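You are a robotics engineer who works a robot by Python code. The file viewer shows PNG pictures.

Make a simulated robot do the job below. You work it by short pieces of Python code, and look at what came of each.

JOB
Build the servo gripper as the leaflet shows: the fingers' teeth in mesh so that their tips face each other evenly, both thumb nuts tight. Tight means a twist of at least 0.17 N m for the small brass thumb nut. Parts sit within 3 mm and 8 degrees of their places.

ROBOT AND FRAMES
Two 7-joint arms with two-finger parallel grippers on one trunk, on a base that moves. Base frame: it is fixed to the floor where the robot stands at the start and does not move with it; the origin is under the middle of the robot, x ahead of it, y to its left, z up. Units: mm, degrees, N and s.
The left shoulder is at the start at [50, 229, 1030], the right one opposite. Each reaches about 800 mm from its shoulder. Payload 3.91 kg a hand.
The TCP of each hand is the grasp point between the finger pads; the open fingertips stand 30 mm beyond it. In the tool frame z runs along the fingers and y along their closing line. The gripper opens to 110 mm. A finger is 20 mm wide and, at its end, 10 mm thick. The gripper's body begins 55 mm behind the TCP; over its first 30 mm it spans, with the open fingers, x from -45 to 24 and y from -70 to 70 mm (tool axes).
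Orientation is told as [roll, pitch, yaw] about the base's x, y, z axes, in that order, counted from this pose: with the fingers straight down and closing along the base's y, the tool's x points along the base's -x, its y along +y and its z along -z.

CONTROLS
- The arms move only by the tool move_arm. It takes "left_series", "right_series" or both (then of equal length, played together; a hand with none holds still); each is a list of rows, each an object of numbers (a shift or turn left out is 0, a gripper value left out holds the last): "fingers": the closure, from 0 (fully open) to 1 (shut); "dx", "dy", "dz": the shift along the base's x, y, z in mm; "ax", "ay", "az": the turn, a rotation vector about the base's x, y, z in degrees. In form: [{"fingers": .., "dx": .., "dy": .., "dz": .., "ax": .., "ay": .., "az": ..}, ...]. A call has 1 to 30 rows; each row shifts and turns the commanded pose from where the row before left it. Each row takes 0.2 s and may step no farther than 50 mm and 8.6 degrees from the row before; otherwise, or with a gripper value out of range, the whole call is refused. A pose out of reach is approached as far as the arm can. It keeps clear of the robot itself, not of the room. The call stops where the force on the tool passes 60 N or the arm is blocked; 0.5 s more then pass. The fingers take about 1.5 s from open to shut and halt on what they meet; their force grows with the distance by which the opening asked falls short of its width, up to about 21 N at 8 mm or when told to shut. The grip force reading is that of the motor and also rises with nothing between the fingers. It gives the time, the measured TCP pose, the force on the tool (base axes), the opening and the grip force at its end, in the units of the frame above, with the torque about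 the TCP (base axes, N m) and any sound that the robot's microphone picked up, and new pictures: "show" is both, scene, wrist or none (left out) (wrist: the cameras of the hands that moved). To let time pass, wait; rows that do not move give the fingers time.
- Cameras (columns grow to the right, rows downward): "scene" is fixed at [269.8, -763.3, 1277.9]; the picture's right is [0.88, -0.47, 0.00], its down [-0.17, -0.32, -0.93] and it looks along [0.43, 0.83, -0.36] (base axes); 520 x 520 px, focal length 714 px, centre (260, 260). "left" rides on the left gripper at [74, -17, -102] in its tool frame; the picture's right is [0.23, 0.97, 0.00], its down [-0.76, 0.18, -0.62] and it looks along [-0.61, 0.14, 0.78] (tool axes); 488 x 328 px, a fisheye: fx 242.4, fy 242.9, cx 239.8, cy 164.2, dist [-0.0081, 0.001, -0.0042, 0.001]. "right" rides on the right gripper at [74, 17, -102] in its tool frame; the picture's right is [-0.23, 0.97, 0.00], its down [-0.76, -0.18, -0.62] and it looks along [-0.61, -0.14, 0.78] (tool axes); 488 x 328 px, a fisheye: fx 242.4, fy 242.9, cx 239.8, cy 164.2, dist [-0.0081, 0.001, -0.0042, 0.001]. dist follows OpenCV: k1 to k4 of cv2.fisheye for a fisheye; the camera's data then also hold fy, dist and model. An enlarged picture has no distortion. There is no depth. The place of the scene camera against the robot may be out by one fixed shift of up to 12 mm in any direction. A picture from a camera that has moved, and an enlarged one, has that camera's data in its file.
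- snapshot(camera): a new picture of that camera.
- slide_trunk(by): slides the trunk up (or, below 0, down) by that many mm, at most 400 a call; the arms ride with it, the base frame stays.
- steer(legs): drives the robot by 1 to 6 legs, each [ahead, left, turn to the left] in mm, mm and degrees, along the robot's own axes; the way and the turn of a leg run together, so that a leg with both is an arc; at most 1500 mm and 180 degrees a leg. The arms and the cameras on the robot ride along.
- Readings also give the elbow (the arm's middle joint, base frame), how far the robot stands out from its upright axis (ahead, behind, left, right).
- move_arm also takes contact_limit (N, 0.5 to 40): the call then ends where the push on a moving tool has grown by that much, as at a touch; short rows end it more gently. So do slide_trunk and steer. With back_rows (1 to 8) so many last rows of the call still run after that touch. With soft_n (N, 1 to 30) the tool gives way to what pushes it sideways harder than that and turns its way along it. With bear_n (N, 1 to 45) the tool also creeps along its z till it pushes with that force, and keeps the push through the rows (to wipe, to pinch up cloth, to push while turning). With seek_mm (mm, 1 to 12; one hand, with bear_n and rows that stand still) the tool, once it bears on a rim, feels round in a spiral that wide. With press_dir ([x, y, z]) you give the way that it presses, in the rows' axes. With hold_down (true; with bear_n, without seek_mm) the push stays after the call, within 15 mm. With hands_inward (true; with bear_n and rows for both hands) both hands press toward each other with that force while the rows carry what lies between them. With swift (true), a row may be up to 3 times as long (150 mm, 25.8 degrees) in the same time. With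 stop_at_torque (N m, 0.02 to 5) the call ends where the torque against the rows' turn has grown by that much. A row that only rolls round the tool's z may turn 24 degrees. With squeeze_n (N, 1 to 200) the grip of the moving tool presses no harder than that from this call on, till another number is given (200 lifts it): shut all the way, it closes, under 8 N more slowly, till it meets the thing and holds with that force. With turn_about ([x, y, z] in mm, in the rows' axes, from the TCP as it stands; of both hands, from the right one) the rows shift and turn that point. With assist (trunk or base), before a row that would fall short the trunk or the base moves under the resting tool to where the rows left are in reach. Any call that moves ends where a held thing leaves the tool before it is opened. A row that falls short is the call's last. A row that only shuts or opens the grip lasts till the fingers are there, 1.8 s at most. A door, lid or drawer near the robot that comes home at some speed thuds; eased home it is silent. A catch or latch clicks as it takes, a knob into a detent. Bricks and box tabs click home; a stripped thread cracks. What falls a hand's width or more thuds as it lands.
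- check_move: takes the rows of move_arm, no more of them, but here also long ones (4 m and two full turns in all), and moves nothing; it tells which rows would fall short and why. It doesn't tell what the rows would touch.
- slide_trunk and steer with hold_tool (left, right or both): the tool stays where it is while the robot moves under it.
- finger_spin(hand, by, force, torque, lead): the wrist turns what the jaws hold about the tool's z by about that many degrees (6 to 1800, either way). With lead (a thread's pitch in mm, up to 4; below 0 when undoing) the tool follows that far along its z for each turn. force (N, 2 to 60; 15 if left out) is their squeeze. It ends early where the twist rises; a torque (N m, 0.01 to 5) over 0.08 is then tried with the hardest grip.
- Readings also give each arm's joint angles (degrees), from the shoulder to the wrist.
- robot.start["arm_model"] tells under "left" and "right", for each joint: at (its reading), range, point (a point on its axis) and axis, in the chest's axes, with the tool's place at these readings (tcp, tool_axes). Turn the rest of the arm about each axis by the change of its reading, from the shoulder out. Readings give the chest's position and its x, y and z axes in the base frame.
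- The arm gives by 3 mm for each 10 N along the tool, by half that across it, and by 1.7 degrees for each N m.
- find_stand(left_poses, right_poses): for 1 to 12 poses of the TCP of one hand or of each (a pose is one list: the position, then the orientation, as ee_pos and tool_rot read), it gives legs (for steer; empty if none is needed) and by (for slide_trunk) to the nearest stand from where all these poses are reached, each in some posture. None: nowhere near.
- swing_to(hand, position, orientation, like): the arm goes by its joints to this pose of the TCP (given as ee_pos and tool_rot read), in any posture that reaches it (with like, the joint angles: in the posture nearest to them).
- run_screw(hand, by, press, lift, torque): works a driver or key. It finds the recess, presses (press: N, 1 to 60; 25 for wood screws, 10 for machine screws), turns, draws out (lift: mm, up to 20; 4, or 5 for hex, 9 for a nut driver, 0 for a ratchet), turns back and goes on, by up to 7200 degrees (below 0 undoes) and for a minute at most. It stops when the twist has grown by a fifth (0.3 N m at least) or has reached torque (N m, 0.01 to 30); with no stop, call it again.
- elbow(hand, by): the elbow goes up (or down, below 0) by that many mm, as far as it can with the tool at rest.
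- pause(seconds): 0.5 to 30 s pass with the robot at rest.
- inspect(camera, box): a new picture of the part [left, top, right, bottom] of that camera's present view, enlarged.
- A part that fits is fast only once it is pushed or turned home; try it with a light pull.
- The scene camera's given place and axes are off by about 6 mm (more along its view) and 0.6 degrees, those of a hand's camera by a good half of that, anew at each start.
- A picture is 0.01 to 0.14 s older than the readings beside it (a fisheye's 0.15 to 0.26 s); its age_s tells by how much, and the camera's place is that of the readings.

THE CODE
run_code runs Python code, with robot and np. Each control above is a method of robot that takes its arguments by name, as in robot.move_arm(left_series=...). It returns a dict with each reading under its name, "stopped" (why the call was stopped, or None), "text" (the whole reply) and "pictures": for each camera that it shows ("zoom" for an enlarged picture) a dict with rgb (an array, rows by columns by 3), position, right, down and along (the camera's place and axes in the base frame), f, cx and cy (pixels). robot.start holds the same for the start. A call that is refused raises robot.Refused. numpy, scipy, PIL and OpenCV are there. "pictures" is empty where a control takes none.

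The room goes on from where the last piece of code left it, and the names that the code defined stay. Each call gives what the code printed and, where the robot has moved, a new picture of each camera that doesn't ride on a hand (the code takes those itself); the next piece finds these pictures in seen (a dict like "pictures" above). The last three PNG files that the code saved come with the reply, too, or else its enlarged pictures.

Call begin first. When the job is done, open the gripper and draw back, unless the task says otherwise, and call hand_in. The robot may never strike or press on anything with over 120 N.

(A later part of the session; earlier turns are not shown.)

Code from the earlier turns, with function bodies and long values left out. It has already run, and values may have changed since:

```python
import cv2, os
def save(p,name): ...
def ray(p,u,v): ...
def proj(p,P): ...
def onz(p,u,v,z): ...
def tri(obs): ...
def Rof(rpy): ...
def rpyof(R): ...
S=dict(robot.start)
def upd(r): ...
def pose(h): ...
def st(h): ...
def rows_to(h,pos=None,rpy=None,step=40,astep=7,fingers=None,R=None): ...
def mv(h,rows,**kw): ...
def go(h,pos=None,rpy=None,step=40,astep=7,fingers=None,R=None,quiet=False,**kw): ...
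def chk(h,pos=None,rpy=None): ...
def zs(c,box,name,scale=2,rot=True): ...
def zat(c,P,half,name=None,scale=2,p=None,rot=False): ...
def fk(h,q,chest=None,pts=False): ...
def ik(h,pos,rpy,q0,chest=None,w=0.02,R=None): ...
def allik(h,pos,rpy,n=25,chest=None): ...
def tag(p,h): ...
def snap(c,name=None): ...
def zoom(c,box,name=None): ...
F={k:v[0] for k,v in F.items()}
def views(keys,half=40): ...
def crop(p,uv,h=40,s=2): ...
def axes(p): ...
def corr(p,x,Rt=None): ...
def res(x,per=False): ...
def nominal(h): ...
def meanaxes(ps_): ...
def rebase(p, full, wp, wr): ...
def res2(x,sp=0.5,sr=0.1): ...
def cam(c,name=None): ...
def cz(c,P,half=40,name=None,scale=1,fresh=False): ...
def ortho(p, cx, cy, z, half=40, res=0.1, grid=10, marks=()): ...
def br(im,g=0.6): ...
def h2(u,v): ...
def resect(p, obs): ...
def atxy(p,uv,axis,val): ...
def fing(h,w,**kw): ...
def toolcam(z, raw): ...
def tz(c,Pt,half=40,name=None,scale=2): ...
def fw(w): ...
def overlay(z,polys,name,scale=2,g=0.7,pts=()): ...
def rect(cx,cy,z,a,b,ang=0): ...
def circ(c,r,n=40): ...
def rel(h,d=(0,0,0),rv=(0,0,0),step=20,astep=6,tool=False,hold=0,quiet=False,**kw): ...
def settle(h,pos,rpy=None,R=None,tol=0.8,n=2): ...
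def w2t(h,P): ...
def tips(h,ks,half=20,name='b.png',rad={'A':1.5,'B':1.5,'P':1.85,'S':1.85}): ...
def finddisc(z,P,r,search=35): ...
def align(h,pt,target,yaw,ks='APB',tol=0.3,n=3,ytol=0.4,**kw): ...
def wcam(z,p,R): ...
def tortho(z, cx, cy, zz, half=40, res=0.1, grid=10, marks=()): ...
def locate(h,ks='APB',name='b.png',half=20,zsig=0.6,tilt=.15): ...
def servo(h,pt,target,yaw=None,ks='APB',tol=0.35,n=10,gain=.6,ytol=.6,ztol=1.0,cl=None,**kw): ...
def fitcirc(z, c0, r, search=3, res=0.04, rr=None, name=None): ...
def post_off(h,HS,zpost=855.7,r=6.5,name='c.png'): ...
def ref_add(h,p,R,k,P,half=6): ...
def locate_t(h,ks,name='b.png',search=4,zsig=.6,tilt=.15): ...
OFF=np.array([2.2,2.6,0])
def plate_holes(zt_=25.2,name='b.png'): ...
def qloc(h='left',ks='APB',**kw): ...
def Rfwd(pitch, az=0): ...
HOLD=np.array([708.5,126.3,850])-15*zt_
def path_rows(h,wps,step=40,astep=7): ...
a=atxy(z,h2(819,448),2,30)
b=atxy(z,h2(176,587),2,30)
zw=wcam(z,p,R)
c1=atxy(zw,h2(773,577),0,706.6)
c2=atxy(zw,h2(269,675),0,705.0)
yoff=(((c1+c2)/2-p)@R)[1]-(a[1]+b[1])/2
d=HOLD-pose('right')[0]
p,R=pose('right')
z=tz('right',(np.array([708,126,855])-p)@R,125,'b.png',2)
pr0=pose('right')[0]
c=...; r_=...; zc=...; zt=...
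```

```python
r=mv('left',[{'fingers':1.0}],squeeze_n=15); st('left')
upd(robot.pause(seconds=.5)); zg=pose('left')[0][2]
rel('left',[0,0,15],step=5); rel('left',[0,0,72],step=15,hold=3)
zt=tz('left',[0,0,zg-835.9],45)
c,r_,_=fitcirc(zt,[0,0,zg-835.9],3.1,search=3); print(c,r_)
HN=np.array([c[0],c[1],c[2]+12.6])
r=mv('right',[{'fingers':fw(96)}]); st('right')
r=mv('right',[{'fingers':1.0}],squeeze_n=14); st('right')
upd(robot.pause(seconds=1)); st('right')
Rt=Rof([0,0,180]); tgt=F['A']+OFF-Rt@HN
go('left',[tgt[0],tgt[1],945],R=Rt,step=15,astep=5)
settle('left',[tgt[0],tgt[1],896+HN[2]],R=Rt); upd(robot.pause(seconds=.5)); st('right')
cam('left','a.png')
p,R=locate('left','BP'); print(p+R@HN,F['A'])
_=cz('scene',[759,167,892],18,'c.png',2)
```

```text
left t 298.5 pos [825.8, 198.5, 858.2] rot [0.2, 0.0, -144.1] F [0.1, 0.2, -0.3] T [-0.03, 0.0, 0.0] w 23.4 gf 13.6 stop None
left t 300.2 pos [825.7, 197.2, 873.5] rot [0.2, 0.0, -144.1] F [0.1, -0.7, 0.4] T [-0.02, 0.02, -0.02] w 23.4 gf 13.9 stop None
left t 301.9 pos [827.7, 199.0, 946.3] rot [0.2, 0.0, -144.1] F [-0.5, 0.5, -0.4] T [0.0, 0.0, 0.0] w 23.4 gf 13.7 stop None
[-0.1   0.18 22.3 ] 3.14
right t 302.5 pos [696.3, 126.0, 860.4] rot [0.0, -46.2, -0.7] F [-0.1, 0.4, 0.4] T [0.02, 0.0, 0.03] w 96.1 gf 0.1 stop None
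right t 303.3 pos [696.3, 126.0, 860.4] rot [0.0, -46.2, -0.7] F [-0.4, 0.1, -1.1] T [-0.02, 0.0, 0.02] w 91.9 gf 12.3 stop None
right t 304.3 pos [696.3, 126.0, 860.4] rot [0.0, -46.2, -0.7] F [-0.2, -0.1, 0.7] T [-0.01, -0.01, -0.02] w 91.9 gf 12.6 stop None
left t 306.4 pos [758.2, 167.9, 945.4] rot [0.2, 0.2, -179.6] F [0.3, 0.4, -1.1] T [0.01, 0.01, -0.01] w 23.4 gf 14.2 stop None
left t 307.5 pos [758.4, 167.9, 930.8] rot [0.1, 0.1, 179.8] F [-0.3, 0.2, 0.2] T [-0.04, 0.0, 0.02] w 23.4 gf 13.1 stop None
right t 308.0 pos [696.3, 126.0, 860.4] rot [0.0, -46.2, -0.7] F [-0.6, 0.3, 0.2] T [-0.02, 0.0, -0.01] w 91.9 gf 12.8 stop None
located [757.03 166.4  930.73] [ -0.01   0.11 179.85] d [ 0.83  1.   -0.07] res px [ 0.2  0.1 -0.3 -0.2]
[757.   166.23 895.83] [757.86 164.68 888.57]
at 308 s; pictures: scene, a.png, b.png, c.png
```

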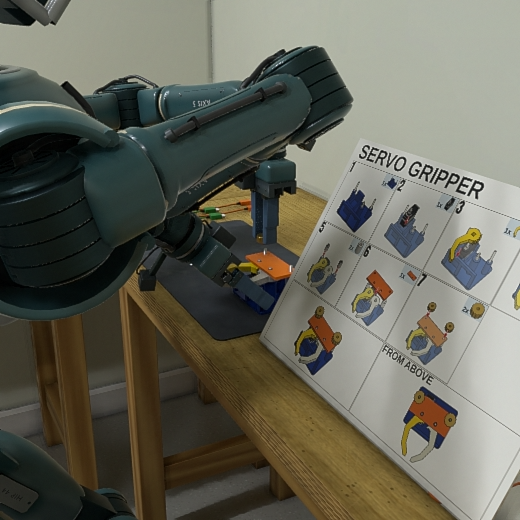

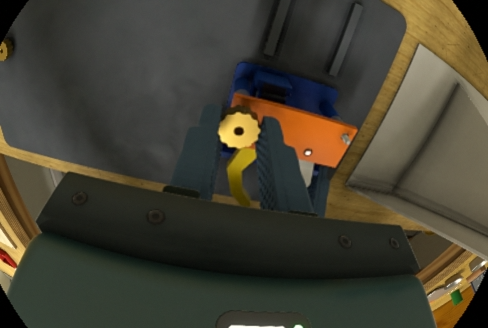

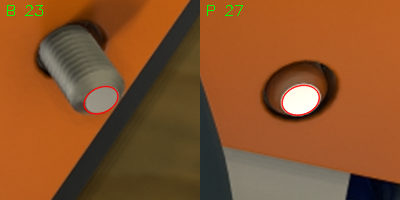

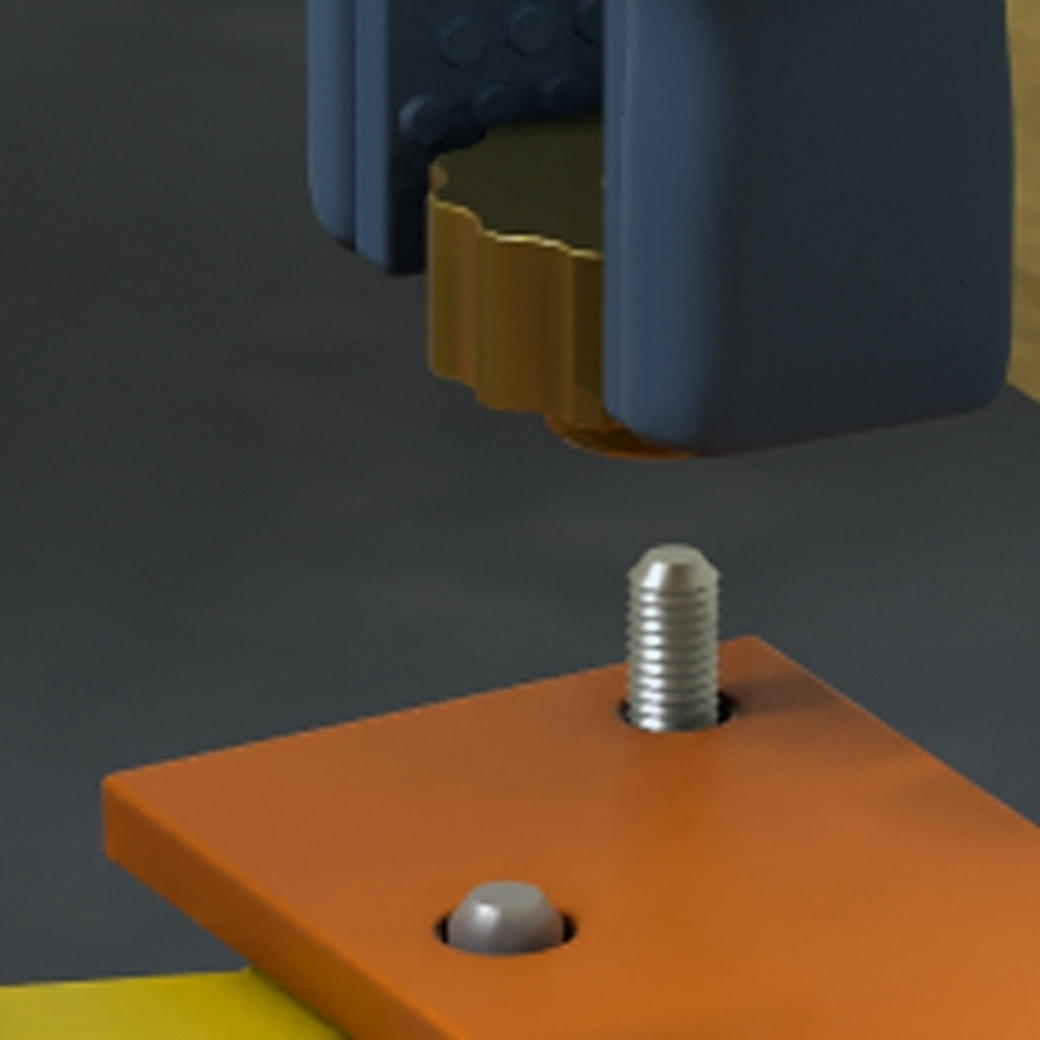

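```python
p,R=servo('left',HN,[757.86,164.68,890.2],ks='BP',tol=.35,ztol=1.0,n=12)
def rview(P,name,half=22):
    p_,R_=pose('right'); z=tz('right',(np.array(P)-p_)@R_,half); im=z['rgb']
    zw=wcam(z,p_,R_); up=proj(zw,np.array(P)+[0,0,5])[0]-proj(zw,P)[0]
    M=cv2.getRotationMatrix2D((243.5,243.5),np.degrees(np.arctan2(up[0],-up[1])),2); M[:,2]+=244
    save(br(cv2.warpAffine(im,M,(976,976),flags=cv2.INTER_CUBIC),.8),name); return zw
_=rview([759.5,167.5,882],'a.png')
_=cz('scene',[759,167,890],18,'c.png',2)
print(robot.check_move(left_series=[{'az':85.},{'az':-300.}])['text'])
```

```text
err [ 0.83 -1.54 -5.61] 0 F [-1.3, 0.0, -0.7]
  err [-0.04 -0.48 -3.22] 0 F [-0.3, 0.1, -0.3]
  err [ 0.05 -0.63 -1.22] 0 F [0.0, 0.6, -0.2]
  err [-0.01 -0.44  0.3 ] 0 F [0.3, 0.0, 0.2]
  err [-0.41  0.76 -0.95] 0 F [-0.7, -0.1, -1.4]
  err [-0.93 -0.36 -0.99] 0 F [-0.1, -0.2, -0.5]
  err [0.8  0.41 0.85] 0 F [-0.2, 0.3, -0.1]
  err [-0.09  1.2   0.38] 0 F [0.4, 0.1, -0.6]
  err [ 0.4  -0.22  0.6 ] 0 F [0.1, -0.4, 0.1]
  err [-0.86 -0.3  -1.4 ] 0 F [-0.4, 0.0, -0.8]
  err [ 0.1  -0.42  0.38] 0 F [0.3, 0.1, 0.2]
  err [ 0.01 -0.37  0.39] 0 F [-0.2, 0.7, -0.5]
  err [ 0.73  0.64 -0.42] 0 F [0.1, 0.4, -1.3]
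every row is in reach
at 319 s; pictures: scene, b.png, a.png, c.png
```

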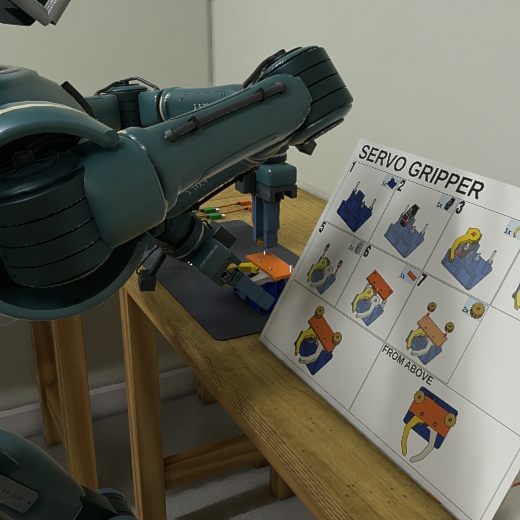

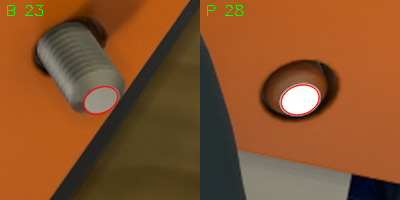

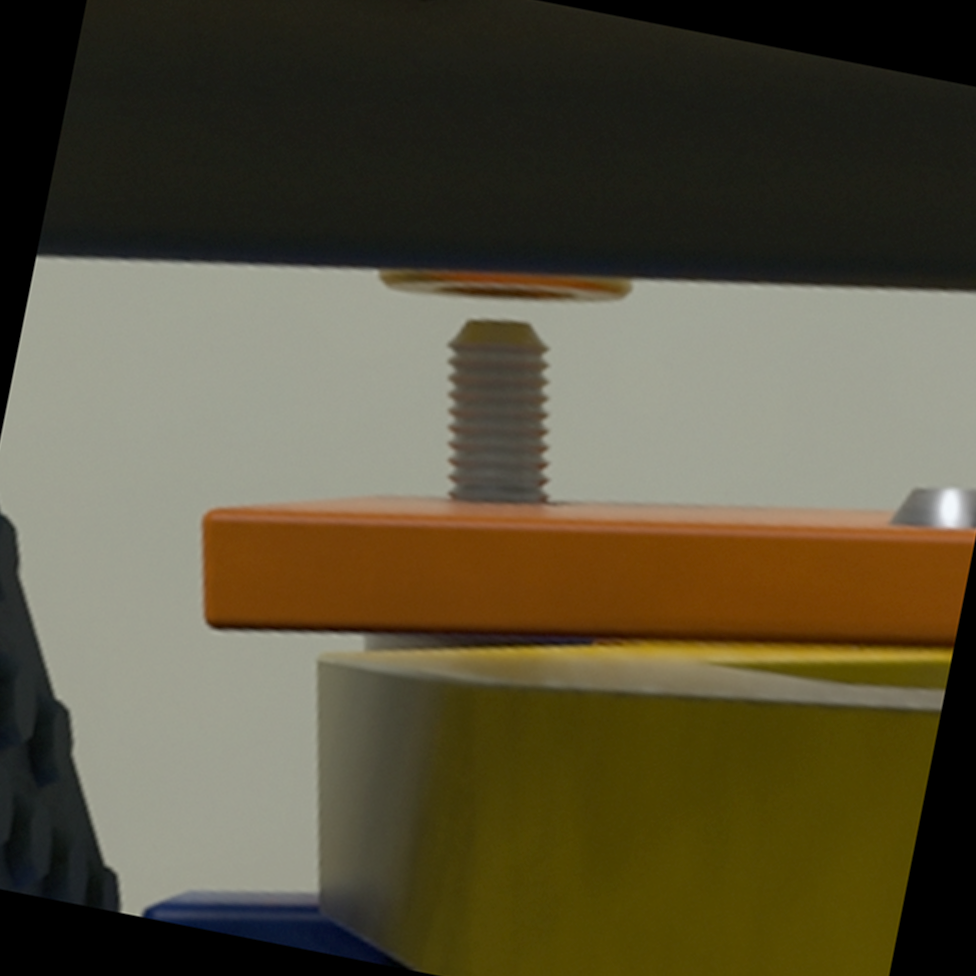

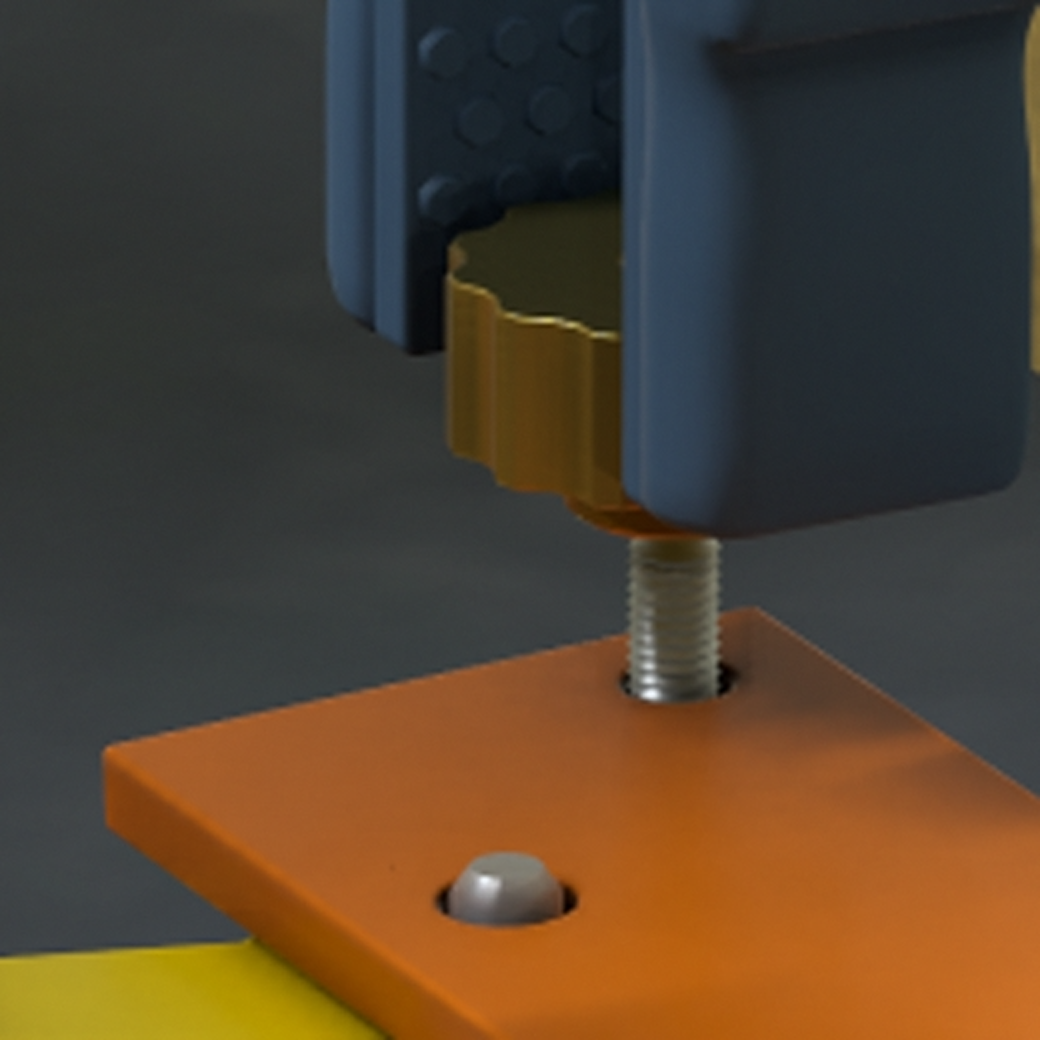

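```python
rel('left',[0.2,0.25,-9],step=0.7,contact_limit=3)
p,R=locate('left','BP'); print(p+R@HN)
st('right')
_=rview([759.5,167.5,882],'a.png')
_=cz('scene',[759,167,890],18,'c.png',2)
```

```text
left t 322.4 pos [759.0, 165.8, 918.3] rot [0.0, 0.1, 179.9] F [1.0, 0.6, 0.5] T [0.03, 0.02, 0.03] w 23.4 gf 13.5 stop stopped in row 13 (left hand): the force on the tool changed by as much as was asked; the commanded pose now lies on the row's line, as far along as the tool got
located [757.47 164.8  917.99] [  -0.03    0.11 -179.99] d [ 0.67  1.6  -0.31] res px [-0.2 -0.1  0.1 -0.1]
[757.44 164.64 883.09]
right t 322.4 pos [696.6, 125.8, 860.4] rot [-0.1, -45.9, -0.7] F [-0.5, -0.7, 0.5] T [-0.03, -0.05, -0.07] w 91.9 gf 13.1 stop stopped in row 13 (left hand): the force on the tool changed by as much as was asked; the commanded pose now lies on the row's line, as far along as the tool got
at 322 s; pictures: scene, b.png, a.png, c.png
```

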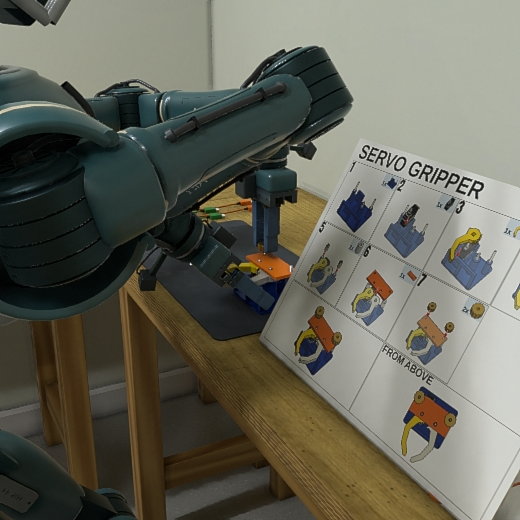

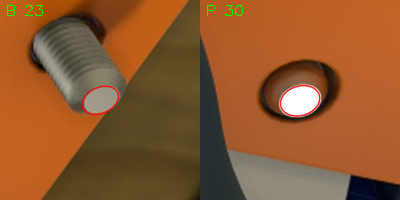

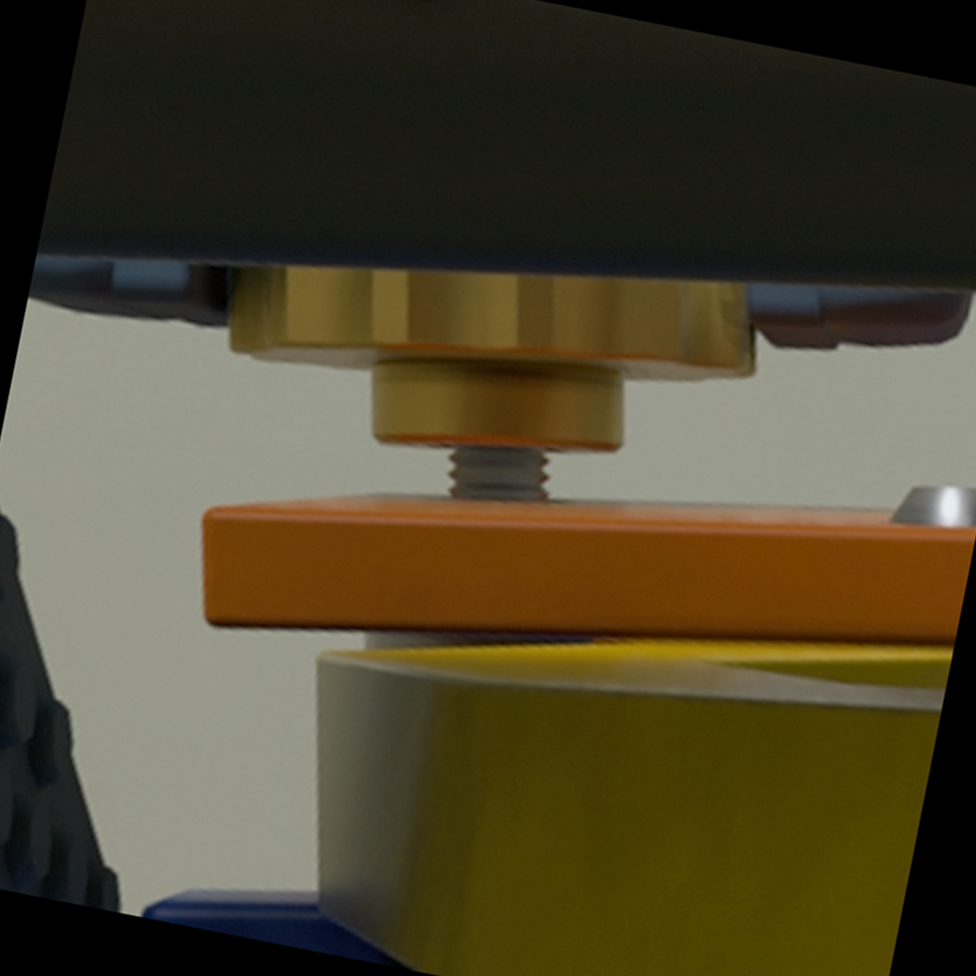

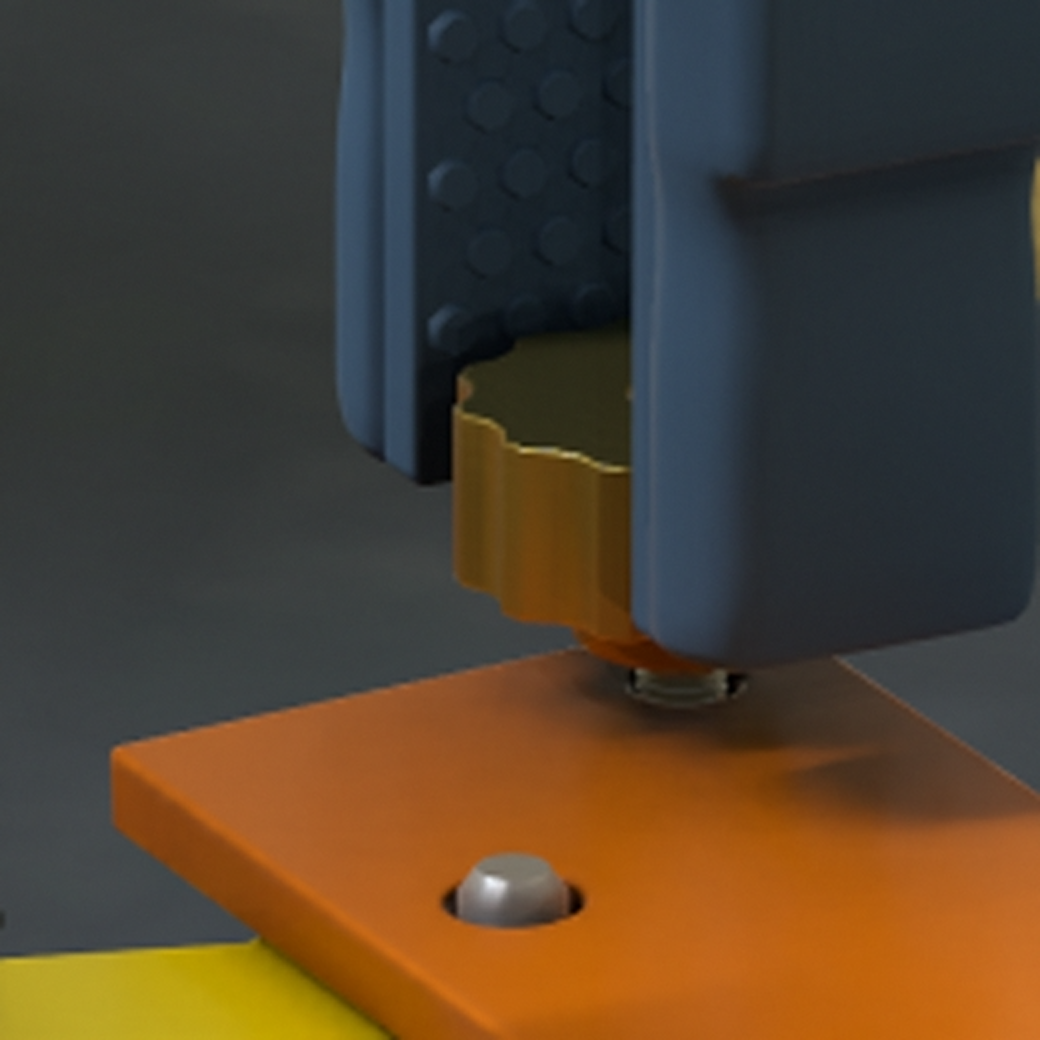

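```python
r=mv('left',[{'az':-10.}]*15,bear_n=3,stop_at_torque=0.15); print(r['text'])
_=rview([759.5,167.5,882],'a.png')
cam('left','b.png')
```

```text
clock: 325.9
left_ee_pos: [758.8, 165.7, 917.9]
left_tool_rot: [-0.1, 0.2, 29.8]
left_contact_force: [0.6, 0.7, 0.6]
left_ft_torque: [0.06, 0.05, 0.0]
left_grip_width: 23.4
left_grip_force: 13.5
left_joint angles: [84.3, 34.6, -80.3, 104.6, -92.7, 97.3, -80.6]
left_elbow: [636.4, 437.2, 1069.2]
right_ee_pos: [696.4, 125.6, 860.3]
right_tool_rot: [-0.1, -46.1, -0.5]
right_contact_force: [-0.1, -1.1, 1.0]
right_ft_torque: [-0.02, 0.01, -0.03]
right_grip_width: 91.9
right_grip_force: 12.4
right_joint angles: [105.3, -12.1, -118.9, 112.0, -125.7, 84.0, -45.6]
right_elbow: [663.2, -96.2, 1161.2]
left joints allow a turn about the tool's z of: [90.0, -250.0]
trunk travel left (down, up): [-313.0, 190.0]
robot x, y, heading: [319.6, 48.1, 0.0]
stands out: [487.0, 295.0, 451.0, 295.0]
chest position: [321.3, 50.2, 1093.4]
chest axes: [[1.0, -0.0016, 0.0], [0.0016, 1.0, 0.0], [0.0, 0.0, 1.0]]
at 326 s; pictures: scene, a.png, b.png
```

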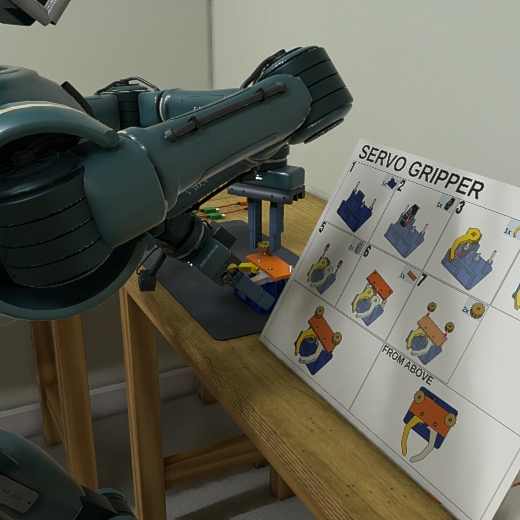

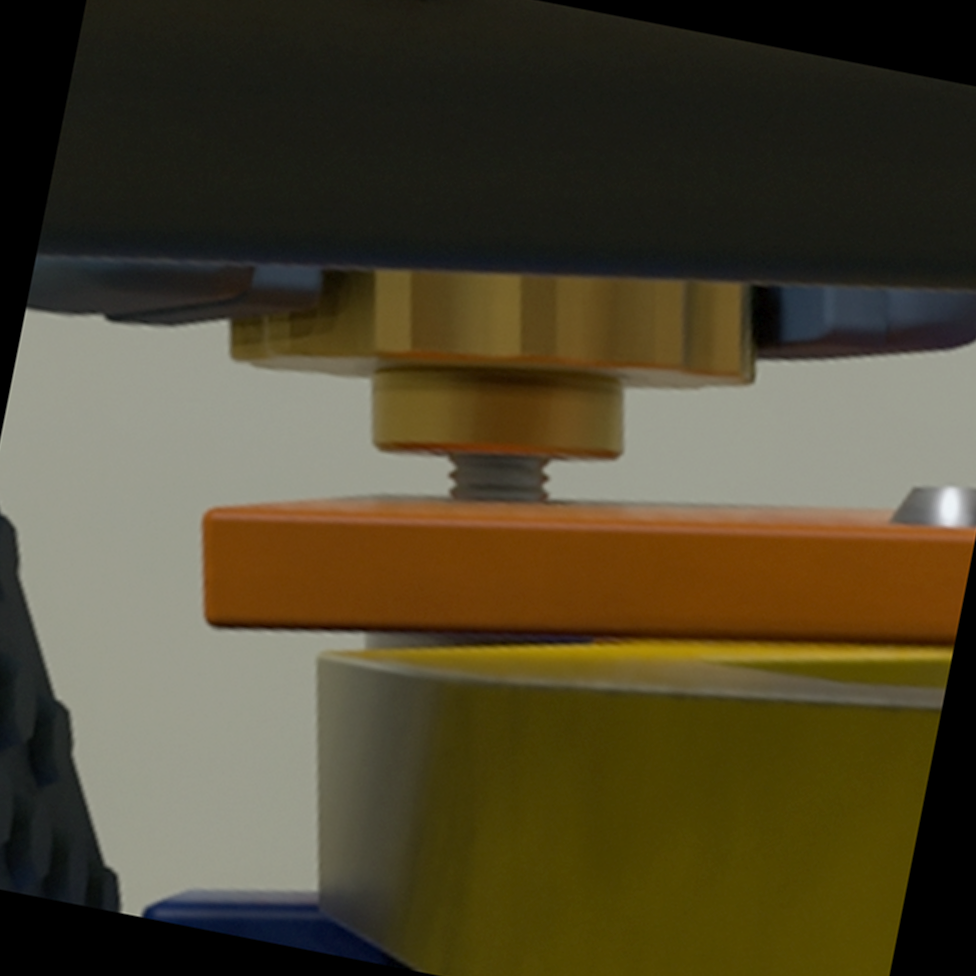

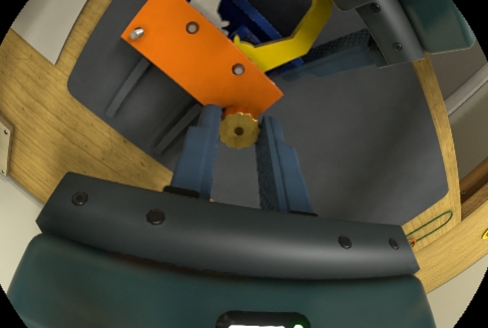

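```python
def tq(h='left',n=6):
    T=[];Fm=[];Tr=[]
    for i in range(n):
        upd(robot.pause(seconds=.5)); T.append(S[h+'_ft_torque']); Fm.append(S[h+'_contact_force']); Tr.append(S['right_contact_force'])
    print('  mean torque',np.mean(T,0).round(3),'sd',np.std(T,0)[2].round(3),'force',np.mean(Fm,0).round(1),'right force',np.mean(Tr,0).round(1),'yaw',S[h+'_tool_rot'][2]); return np.mean(T,0)[2]
def sounds(r):
    return [l for l in r['text'].split('\n') if 'sound' in l.lower() or 'heard' in l.lower()]
def regrip(back,sq=15):
    mv('left',[{'fingers':fw(33)}]); n=int(np.ceil(abs(back)/20))
    r=mv('left',[{'az':back/n}]*n+[{'az':0.}])
    if r['stopped']: print('back',r['stopped'])
    mv('left',[{'fingers':1.0}],squeeze_n=sq); upd(robot.pause(seconds=.5))
def stroke(ang=120,per=6,lim=.09):
    n=int(round(ang/per)); r=mv('left',[{'az':-ang/n,'dz':-.8*ang/n/360}]*n,stop_at_torque=lim)
    print('yaw',S['left_tool_rot'][2],'pos',S['left_ee_pos'],'F',S['left_contact_force'],'T',S['left_ft_torque'],'w',S['left_grip_width'],r['stopped'],sounds(r)); return r
regrip(240); st('left')
for i in range(5):
    if i: regrip(120)
    r=stroke()
    if r['stopped']: break
_=rview([759.5,167.5,882],'a.png')
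tz('left',[0,0,22],40,'b.png'); st('right')
```

```text
left t 331.0 pos [759.7, 166.1, 917.8] rot [0.1, 0.4, -89.8] F [3.8, 0.4, 0.0] T [0.04, -0.08, 0.0] w 23.3 gf 12.9 stop None
yaw 150.0 pos [759.9, 166.3, 917.4] F [1.1, 0.2, 0.4] T [0.01, 0.02, 0.03] w 23.3 None []
yaw 150.0 pos [759.6, 166.0, 917.1] F [0.0, -0.1, 0.2] T [0.06, -0.01, -0.03] w 23.5 None []
yaw 150.1 pos [760.2, 166.1, 917.5] F [0.7, 1.0, 0.1] T [-0.01, 0.04, 0.02] w 23.3 None []
yaw 149.9 pos [760.5, 166.2, 918.2] F [0.1, -0.1, -1.5] T [0.03, -0.04, -0.01] w 23.1 None []
yaw 149.8 pos [759.6, 166.1, 917.3] F [-0.3, -0.5, 0.0] T [-0.04, 0.01, 0.02] w 23.7 None []
right t 369.0 pos [696.4, 125.8, 860.3] rot [-0.1, -46.0, -0.6] F [-0.5, -0.3, -0.6] T [0.03, 0.03, 0.01] w 91.9 gf 12.3 stop None
at 369 s; pictures: scene, a.png, b.png
```

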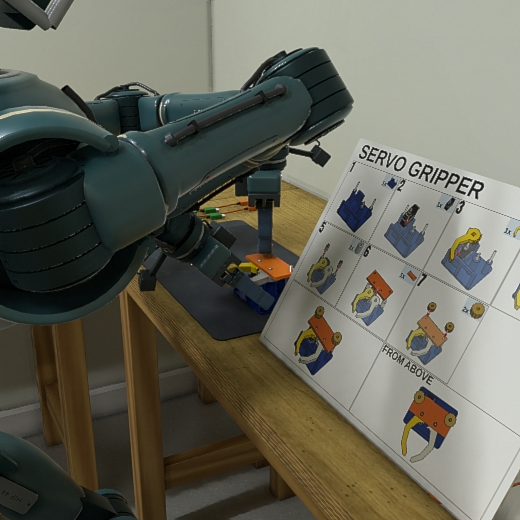

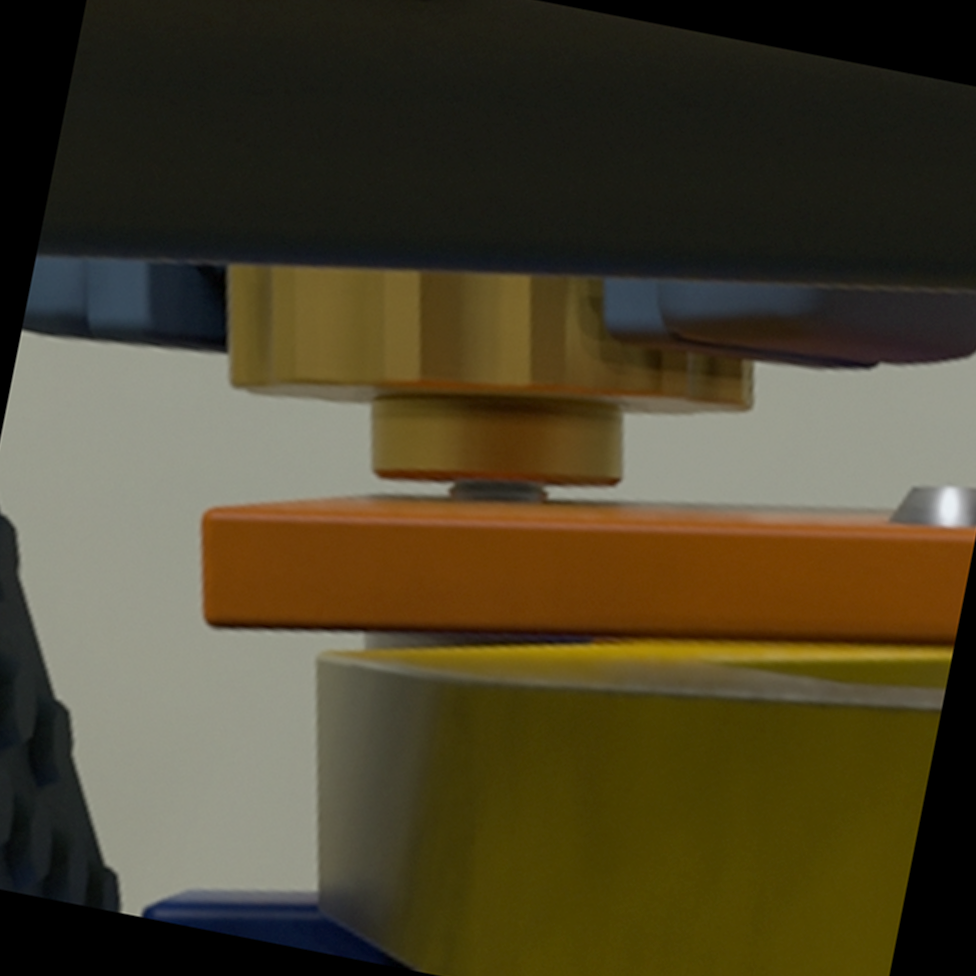

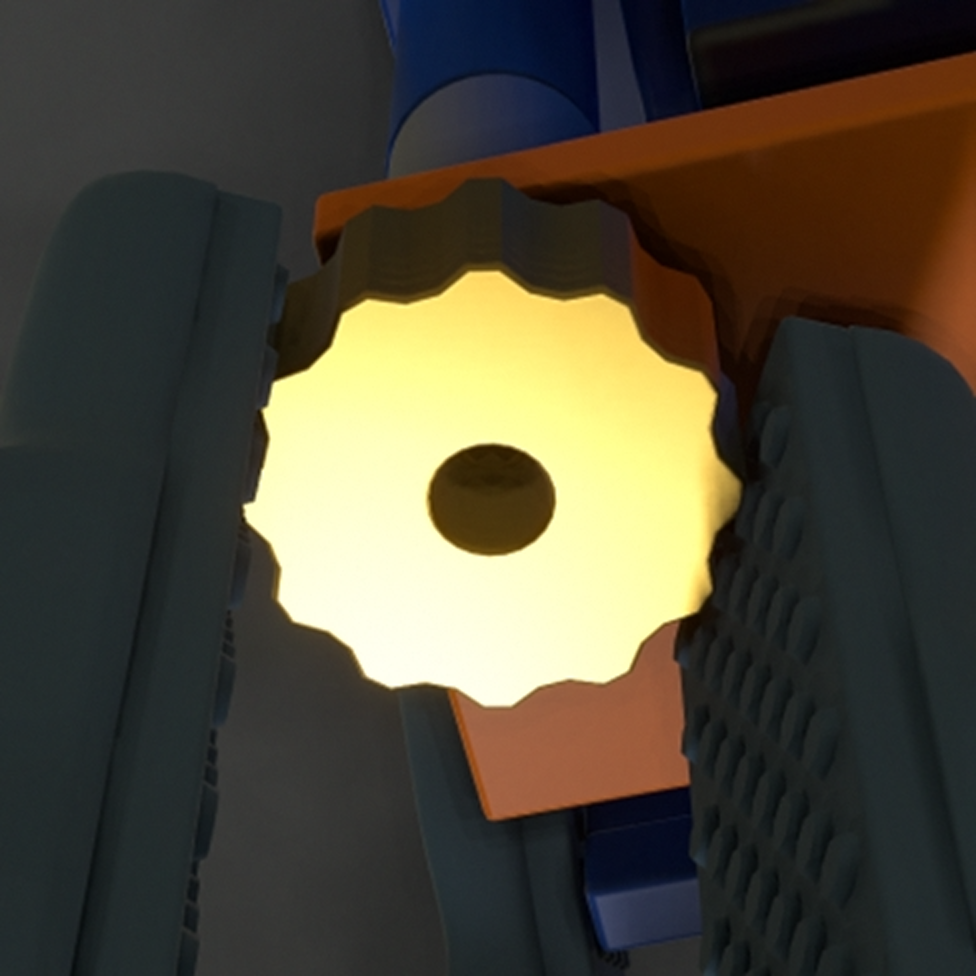

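```python
for i in range(6):
    regrip(120,sq=200)
    r=stroke(per=4 if i>=2 else 6)
    if r['stopped']: break
tq()
_=rview([759.5,167.5,882],'a.png')
tz('left',[0,0,22],40,'b.png'); st('right')
```

```text
yaw 149.8 pos [759.8, 166.0, 917.6] F [1.1, 0.3, -0.5] T [0.08, -0.03, -0.01] w 23.0 None []
yaw 150.1 pos [759.8, 166.2, 917.5] F [1.4, 0.2, -0.8] T [0.04, -0.04, 0.0] w 23.0 None []
yaw 149.8 pos [759.3, 165.3, 916.8] F [1.6, 3.3, 2.9] T [0.0, 0.04, 0.01] w 23.3 None []
yaw 149.8 pos [759.0, 165.7, 917.2] F [1.7, -0.9, 1.9] T [-0.01, -0.03, -0.01] w 23.1 None []
yaw 150.3 pos [758.8, 165.5, 917.1] F [0.9, 2.5, 0.7] T [0.01, -0.03, 0.07] w 22.9 None []
yaw -140.0 pos [760.1, 165.8, 917.3] F [0.5, 0.9, -1.0] T [-0.01, -0.02, -0.06] w 23.5 stopped in row 14 (left hand): the torque grew by the amount asked; the commanded pose is now the measured one []
  mean torque [ 0.02  0.01 -0.05] sd 0.013 force [0.4 0.2 0.2] right force [ 0.1 -0.2 -0.3] yaw -140.0
right t 428.1 pos [696.1, 126.0, 860.3] rot [-0.1, -46.2, -0.5] F [0.1, -0.3, 0.5] T [-0.01, 0.02, 0.03] w 91.9 gf 13.2 stop None
at 428 s; pictures: scene, a.png, b.png
```

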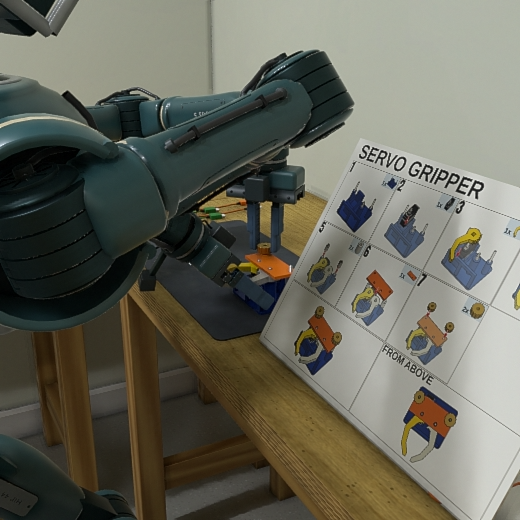

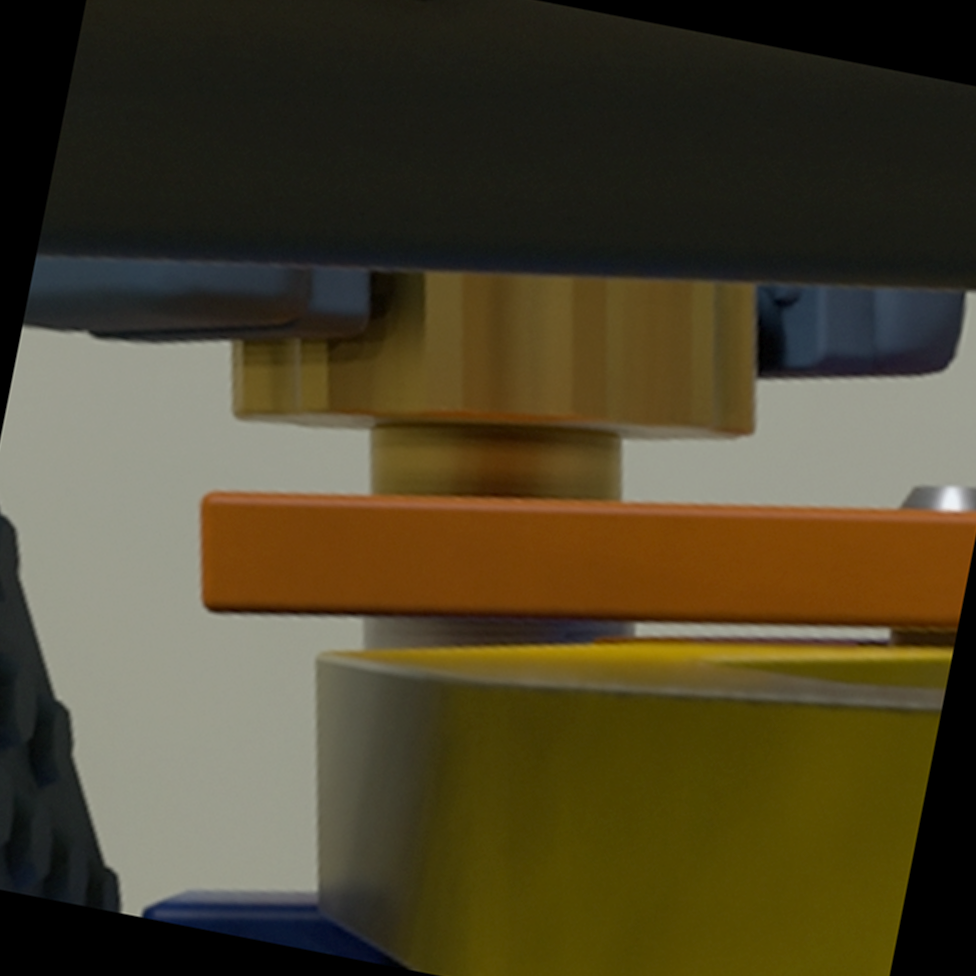

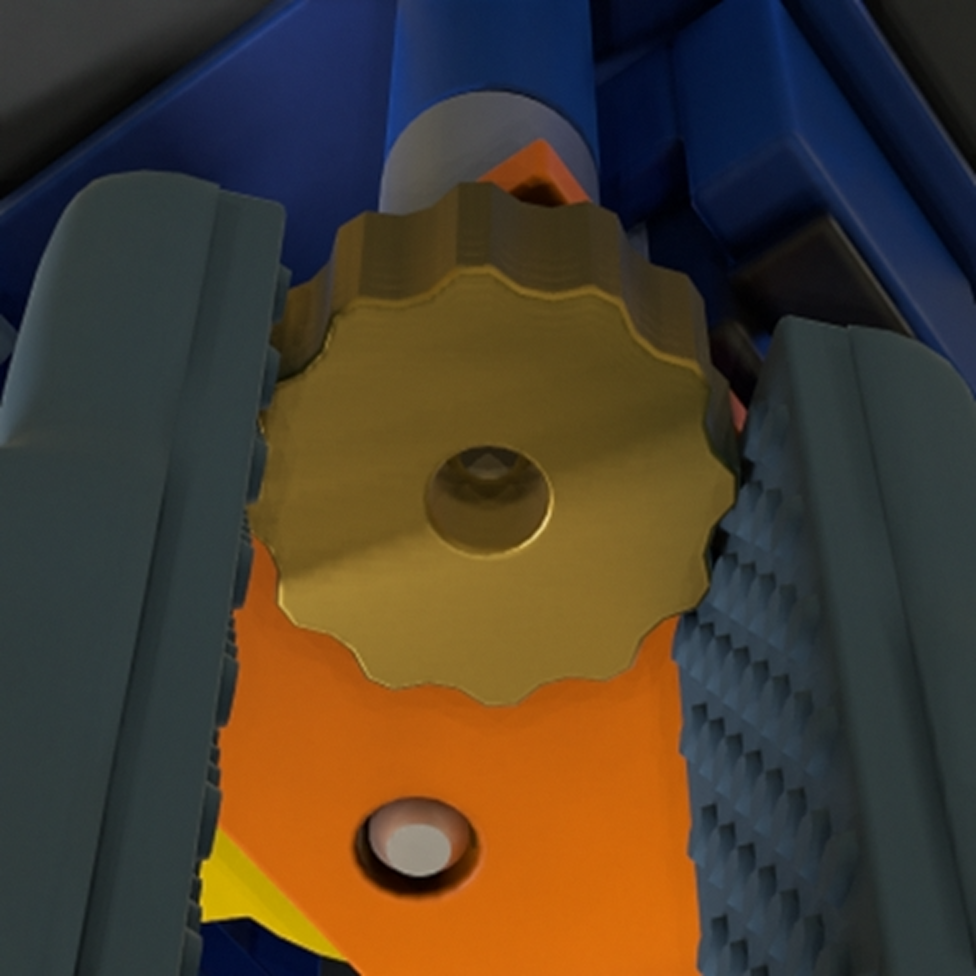

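```python
mv('left',[{'fingers':fw(33)}]); rel('left',[0,0,-2.8],[0,0,30],hold=2); t0=tq(n=6)
mv('left',[{'fingers':1.0}],squeeze_n=200); upd(robot.pause(seconds=.5)); st('left')
def nutangle():
    # lobe phase of the nut in the tool frame (deg, 0..30)
    zc=pose('left')[0][2]-892.2; z=tz('left',[0,0,zc],40)
    c,_,_=fitcirc(z,[0,0,zc],3.15,search=2.5)
    t=np.radians(np.r_[np.arange(120,240,1.)]); P=np.stack([c[0]+11.95*np.cos(t),c[1]+11.95*np.sin(t),np.full(len(t),zc)],1)
    uv=proj(z,P).astype(np.float32); g=cv2.remap(z['rgb'].astype(np.float32),uv[:,:1].copy(),uv[:,1:].copy(),cv2.INTER_LINEAR)[:,0]
    s=g[:,1]/(g[:,0]+1); return round(float(np.degrees(np.angle(((s-s.mean())*np.exp(12j*t)).sum()))/12%30),1)
def tighten(goal=.25,stepdeg=3,nmax=25):
    for i in range(nmax):
        r=mv('left',[{'az':-stepdeg/3}]*3+[{'az':0.}]*2); t_end=S['left_ft_torque'][2]
        T=[t_end]
        for k in range(3): upd(robot.pause(seconds=.5)); T.append(S['left_ft_torque'][2])
        print(i,'yaw',S['left_tool_rot'][2],'Tz',T,round(np.mean(T),3),'F',S['left_contact_force'],'w',S['left_grip_width'],'nut',nutangle(),'RT',S['right_ft_torque'],r['stopped'],sounds(r))
        if abs(np.mean(T))>=goal or r['stopped']: break
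print(nutangle())
tighten(.22,3,8)
```

```text
left t 430.1 pos [759.1, 167.0, 915.1] rot [-0.1, 0.4, -109.7] F [-0.6, -0.1, -0.2] T [-0.01, 0.0, -0.01] w 33.3 gf 0.0 stop None
  mean torque [-0.02 -0.01 -0.01] sd 0.02 force [-0.1  0.1 -0. ] right force [ 0.   0.2 -0.3] yaw -109.9
left t 434.2 pos [758.9, 167.1, 915.0] rot [0.0, 0.4, -109.9] F [-1.1, 1.0, 0.3] T [0.03, 0.02, 0.01] w 23.2 gf 21.1 stop None
13.5
0 yaw -112.9 Tz [0.06, 0.04, 0.03, 0.06] 0.048 F [-0.5, 0.4, 2.5] w 23.2 nut 13.5 RT [-0.01, 0.02, -0.05] None []
1 yaw -115.6 Tz [0.1, 0.03, 0.07, 0.07] 0.068 F [-0.2, 1.0, 2.5] w 23.2 nut 13.6 RT [-0.01, 0.03, -0.05] None []
2 yaw -118.8 Tz [0.09, 0.05, 0.08, 0.05] 0.068 F [-0.3, -0.6, 1.9] w 23.2 nut 13.4 RT [0.02, 0.02, -0.06] None []
3 yaw -121.9 Tz [0.11, 0.07, 0.06, 0.06] 0.075 F [0.2, 0.6, 2.3] w 23.2 nut 13.5 RT [-0.03, 0.01, -0.04] None []
4 yaw -124.9 Tz [0.1, 0.03, 0.08, 0.04] 0.062 F [0.8, 0.0, 0.1] w 23.2 nut 13.3 RT [0.01, 0.05, -0.04] None []
5 yaw -127.8 Tz [0.07, 0.06, 0.02, 0.06] 0.052 F [0.0, 0.6, 1.7] w 23.2 nut 13.4 RT [-0.04, 0.0, -0.05] None []
6 yaw -130.8 Tz [0.08, 0.04, 0.06, 0.05] 0.057 F [0.5, -0.5, -0.6] w 23.2 nut 13.9 RT [-0.02, 0.04, -0.08] None []
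7 yaw -133.9 Tz [0.08, 0.04, 0.03, 0.06] 0.052 F [0.9, -1.1, -0.2] w 23.2 nut 13.9 RT [0.03, -0.02, -0.03] None []
at 455 s; pictures: scene, 1274_zoom.png, 1280_zoom.png, 1286_zoom.png
```

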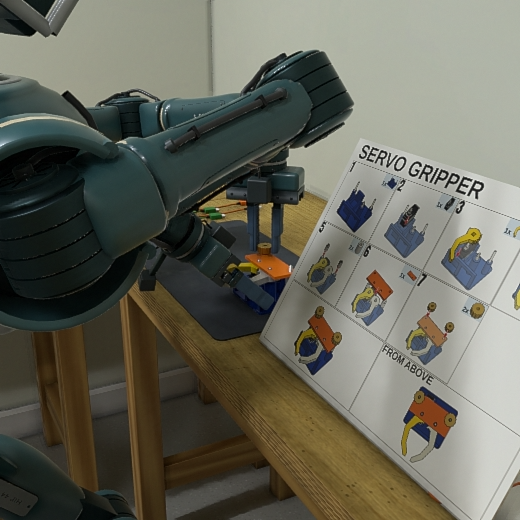

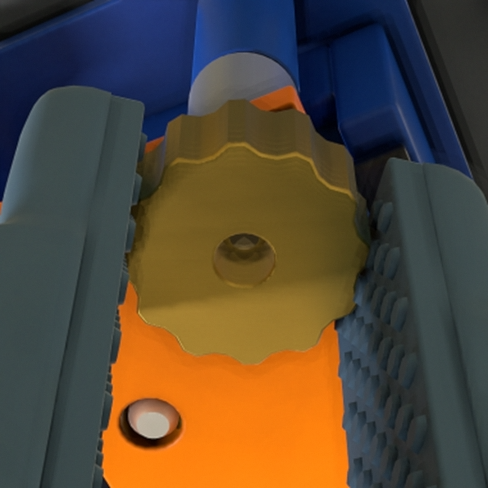

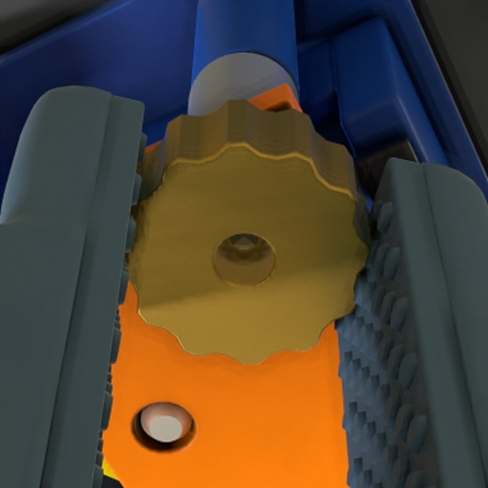

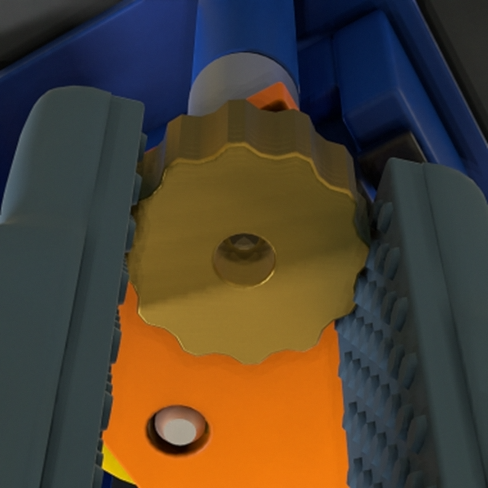

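```python
r=mv('left',[{'az':-2.5}]*24,stop_at_torque=0.15); print(r['text'][:420]); print(r['stopped'],sounds(r),S['right_ft_torque'],S['right_contact_force'])
tq(n=4); print(nutangle())
tz('left',[0,0,22],40,'b.png')
_=rview([759.5,167.5,882],'a.png')
```

```text
clock: 460.7
left_ee_pos: [758.8, 167.0, 914.9]
left_tool_rot: [0.0, 0.2, 179.3]
left_contact_force: [-0.4, -0.3, 0.0]
left_ft_torque: [-0.02, 0.02, -0.05]
left_grip_width: 23.2
left_grip_force: 21.4
left_joint angles: [82.4, 34.1, -76.6, 104.8, -94.0, 100.2, 68.9]
left_elbow: [638.0, 435.9, 1052.1]
right_ee_pos: [696.1, 125.9, 860.3]
right_tool_rot: [-0.1, -46.1, -0.6]
right_contact_force: [-0.4, 0.2, 0.4]
right_ft_
stopped in row 21 (left hand): the torque grew by the amount asked; the commanded pose is now the measured one [] [0.04, 0.02, 0.06] [-0.4, 0.2, 0.4]
  mean torque [ 0.01  0.01 -0.03] sd 0.015 force [-0.3  0.2  0. ] right force [-0.2 -0.2 -0.4] yaw 179.3
11.2
at 463 s; pictures: scene, b.png, a.png
```

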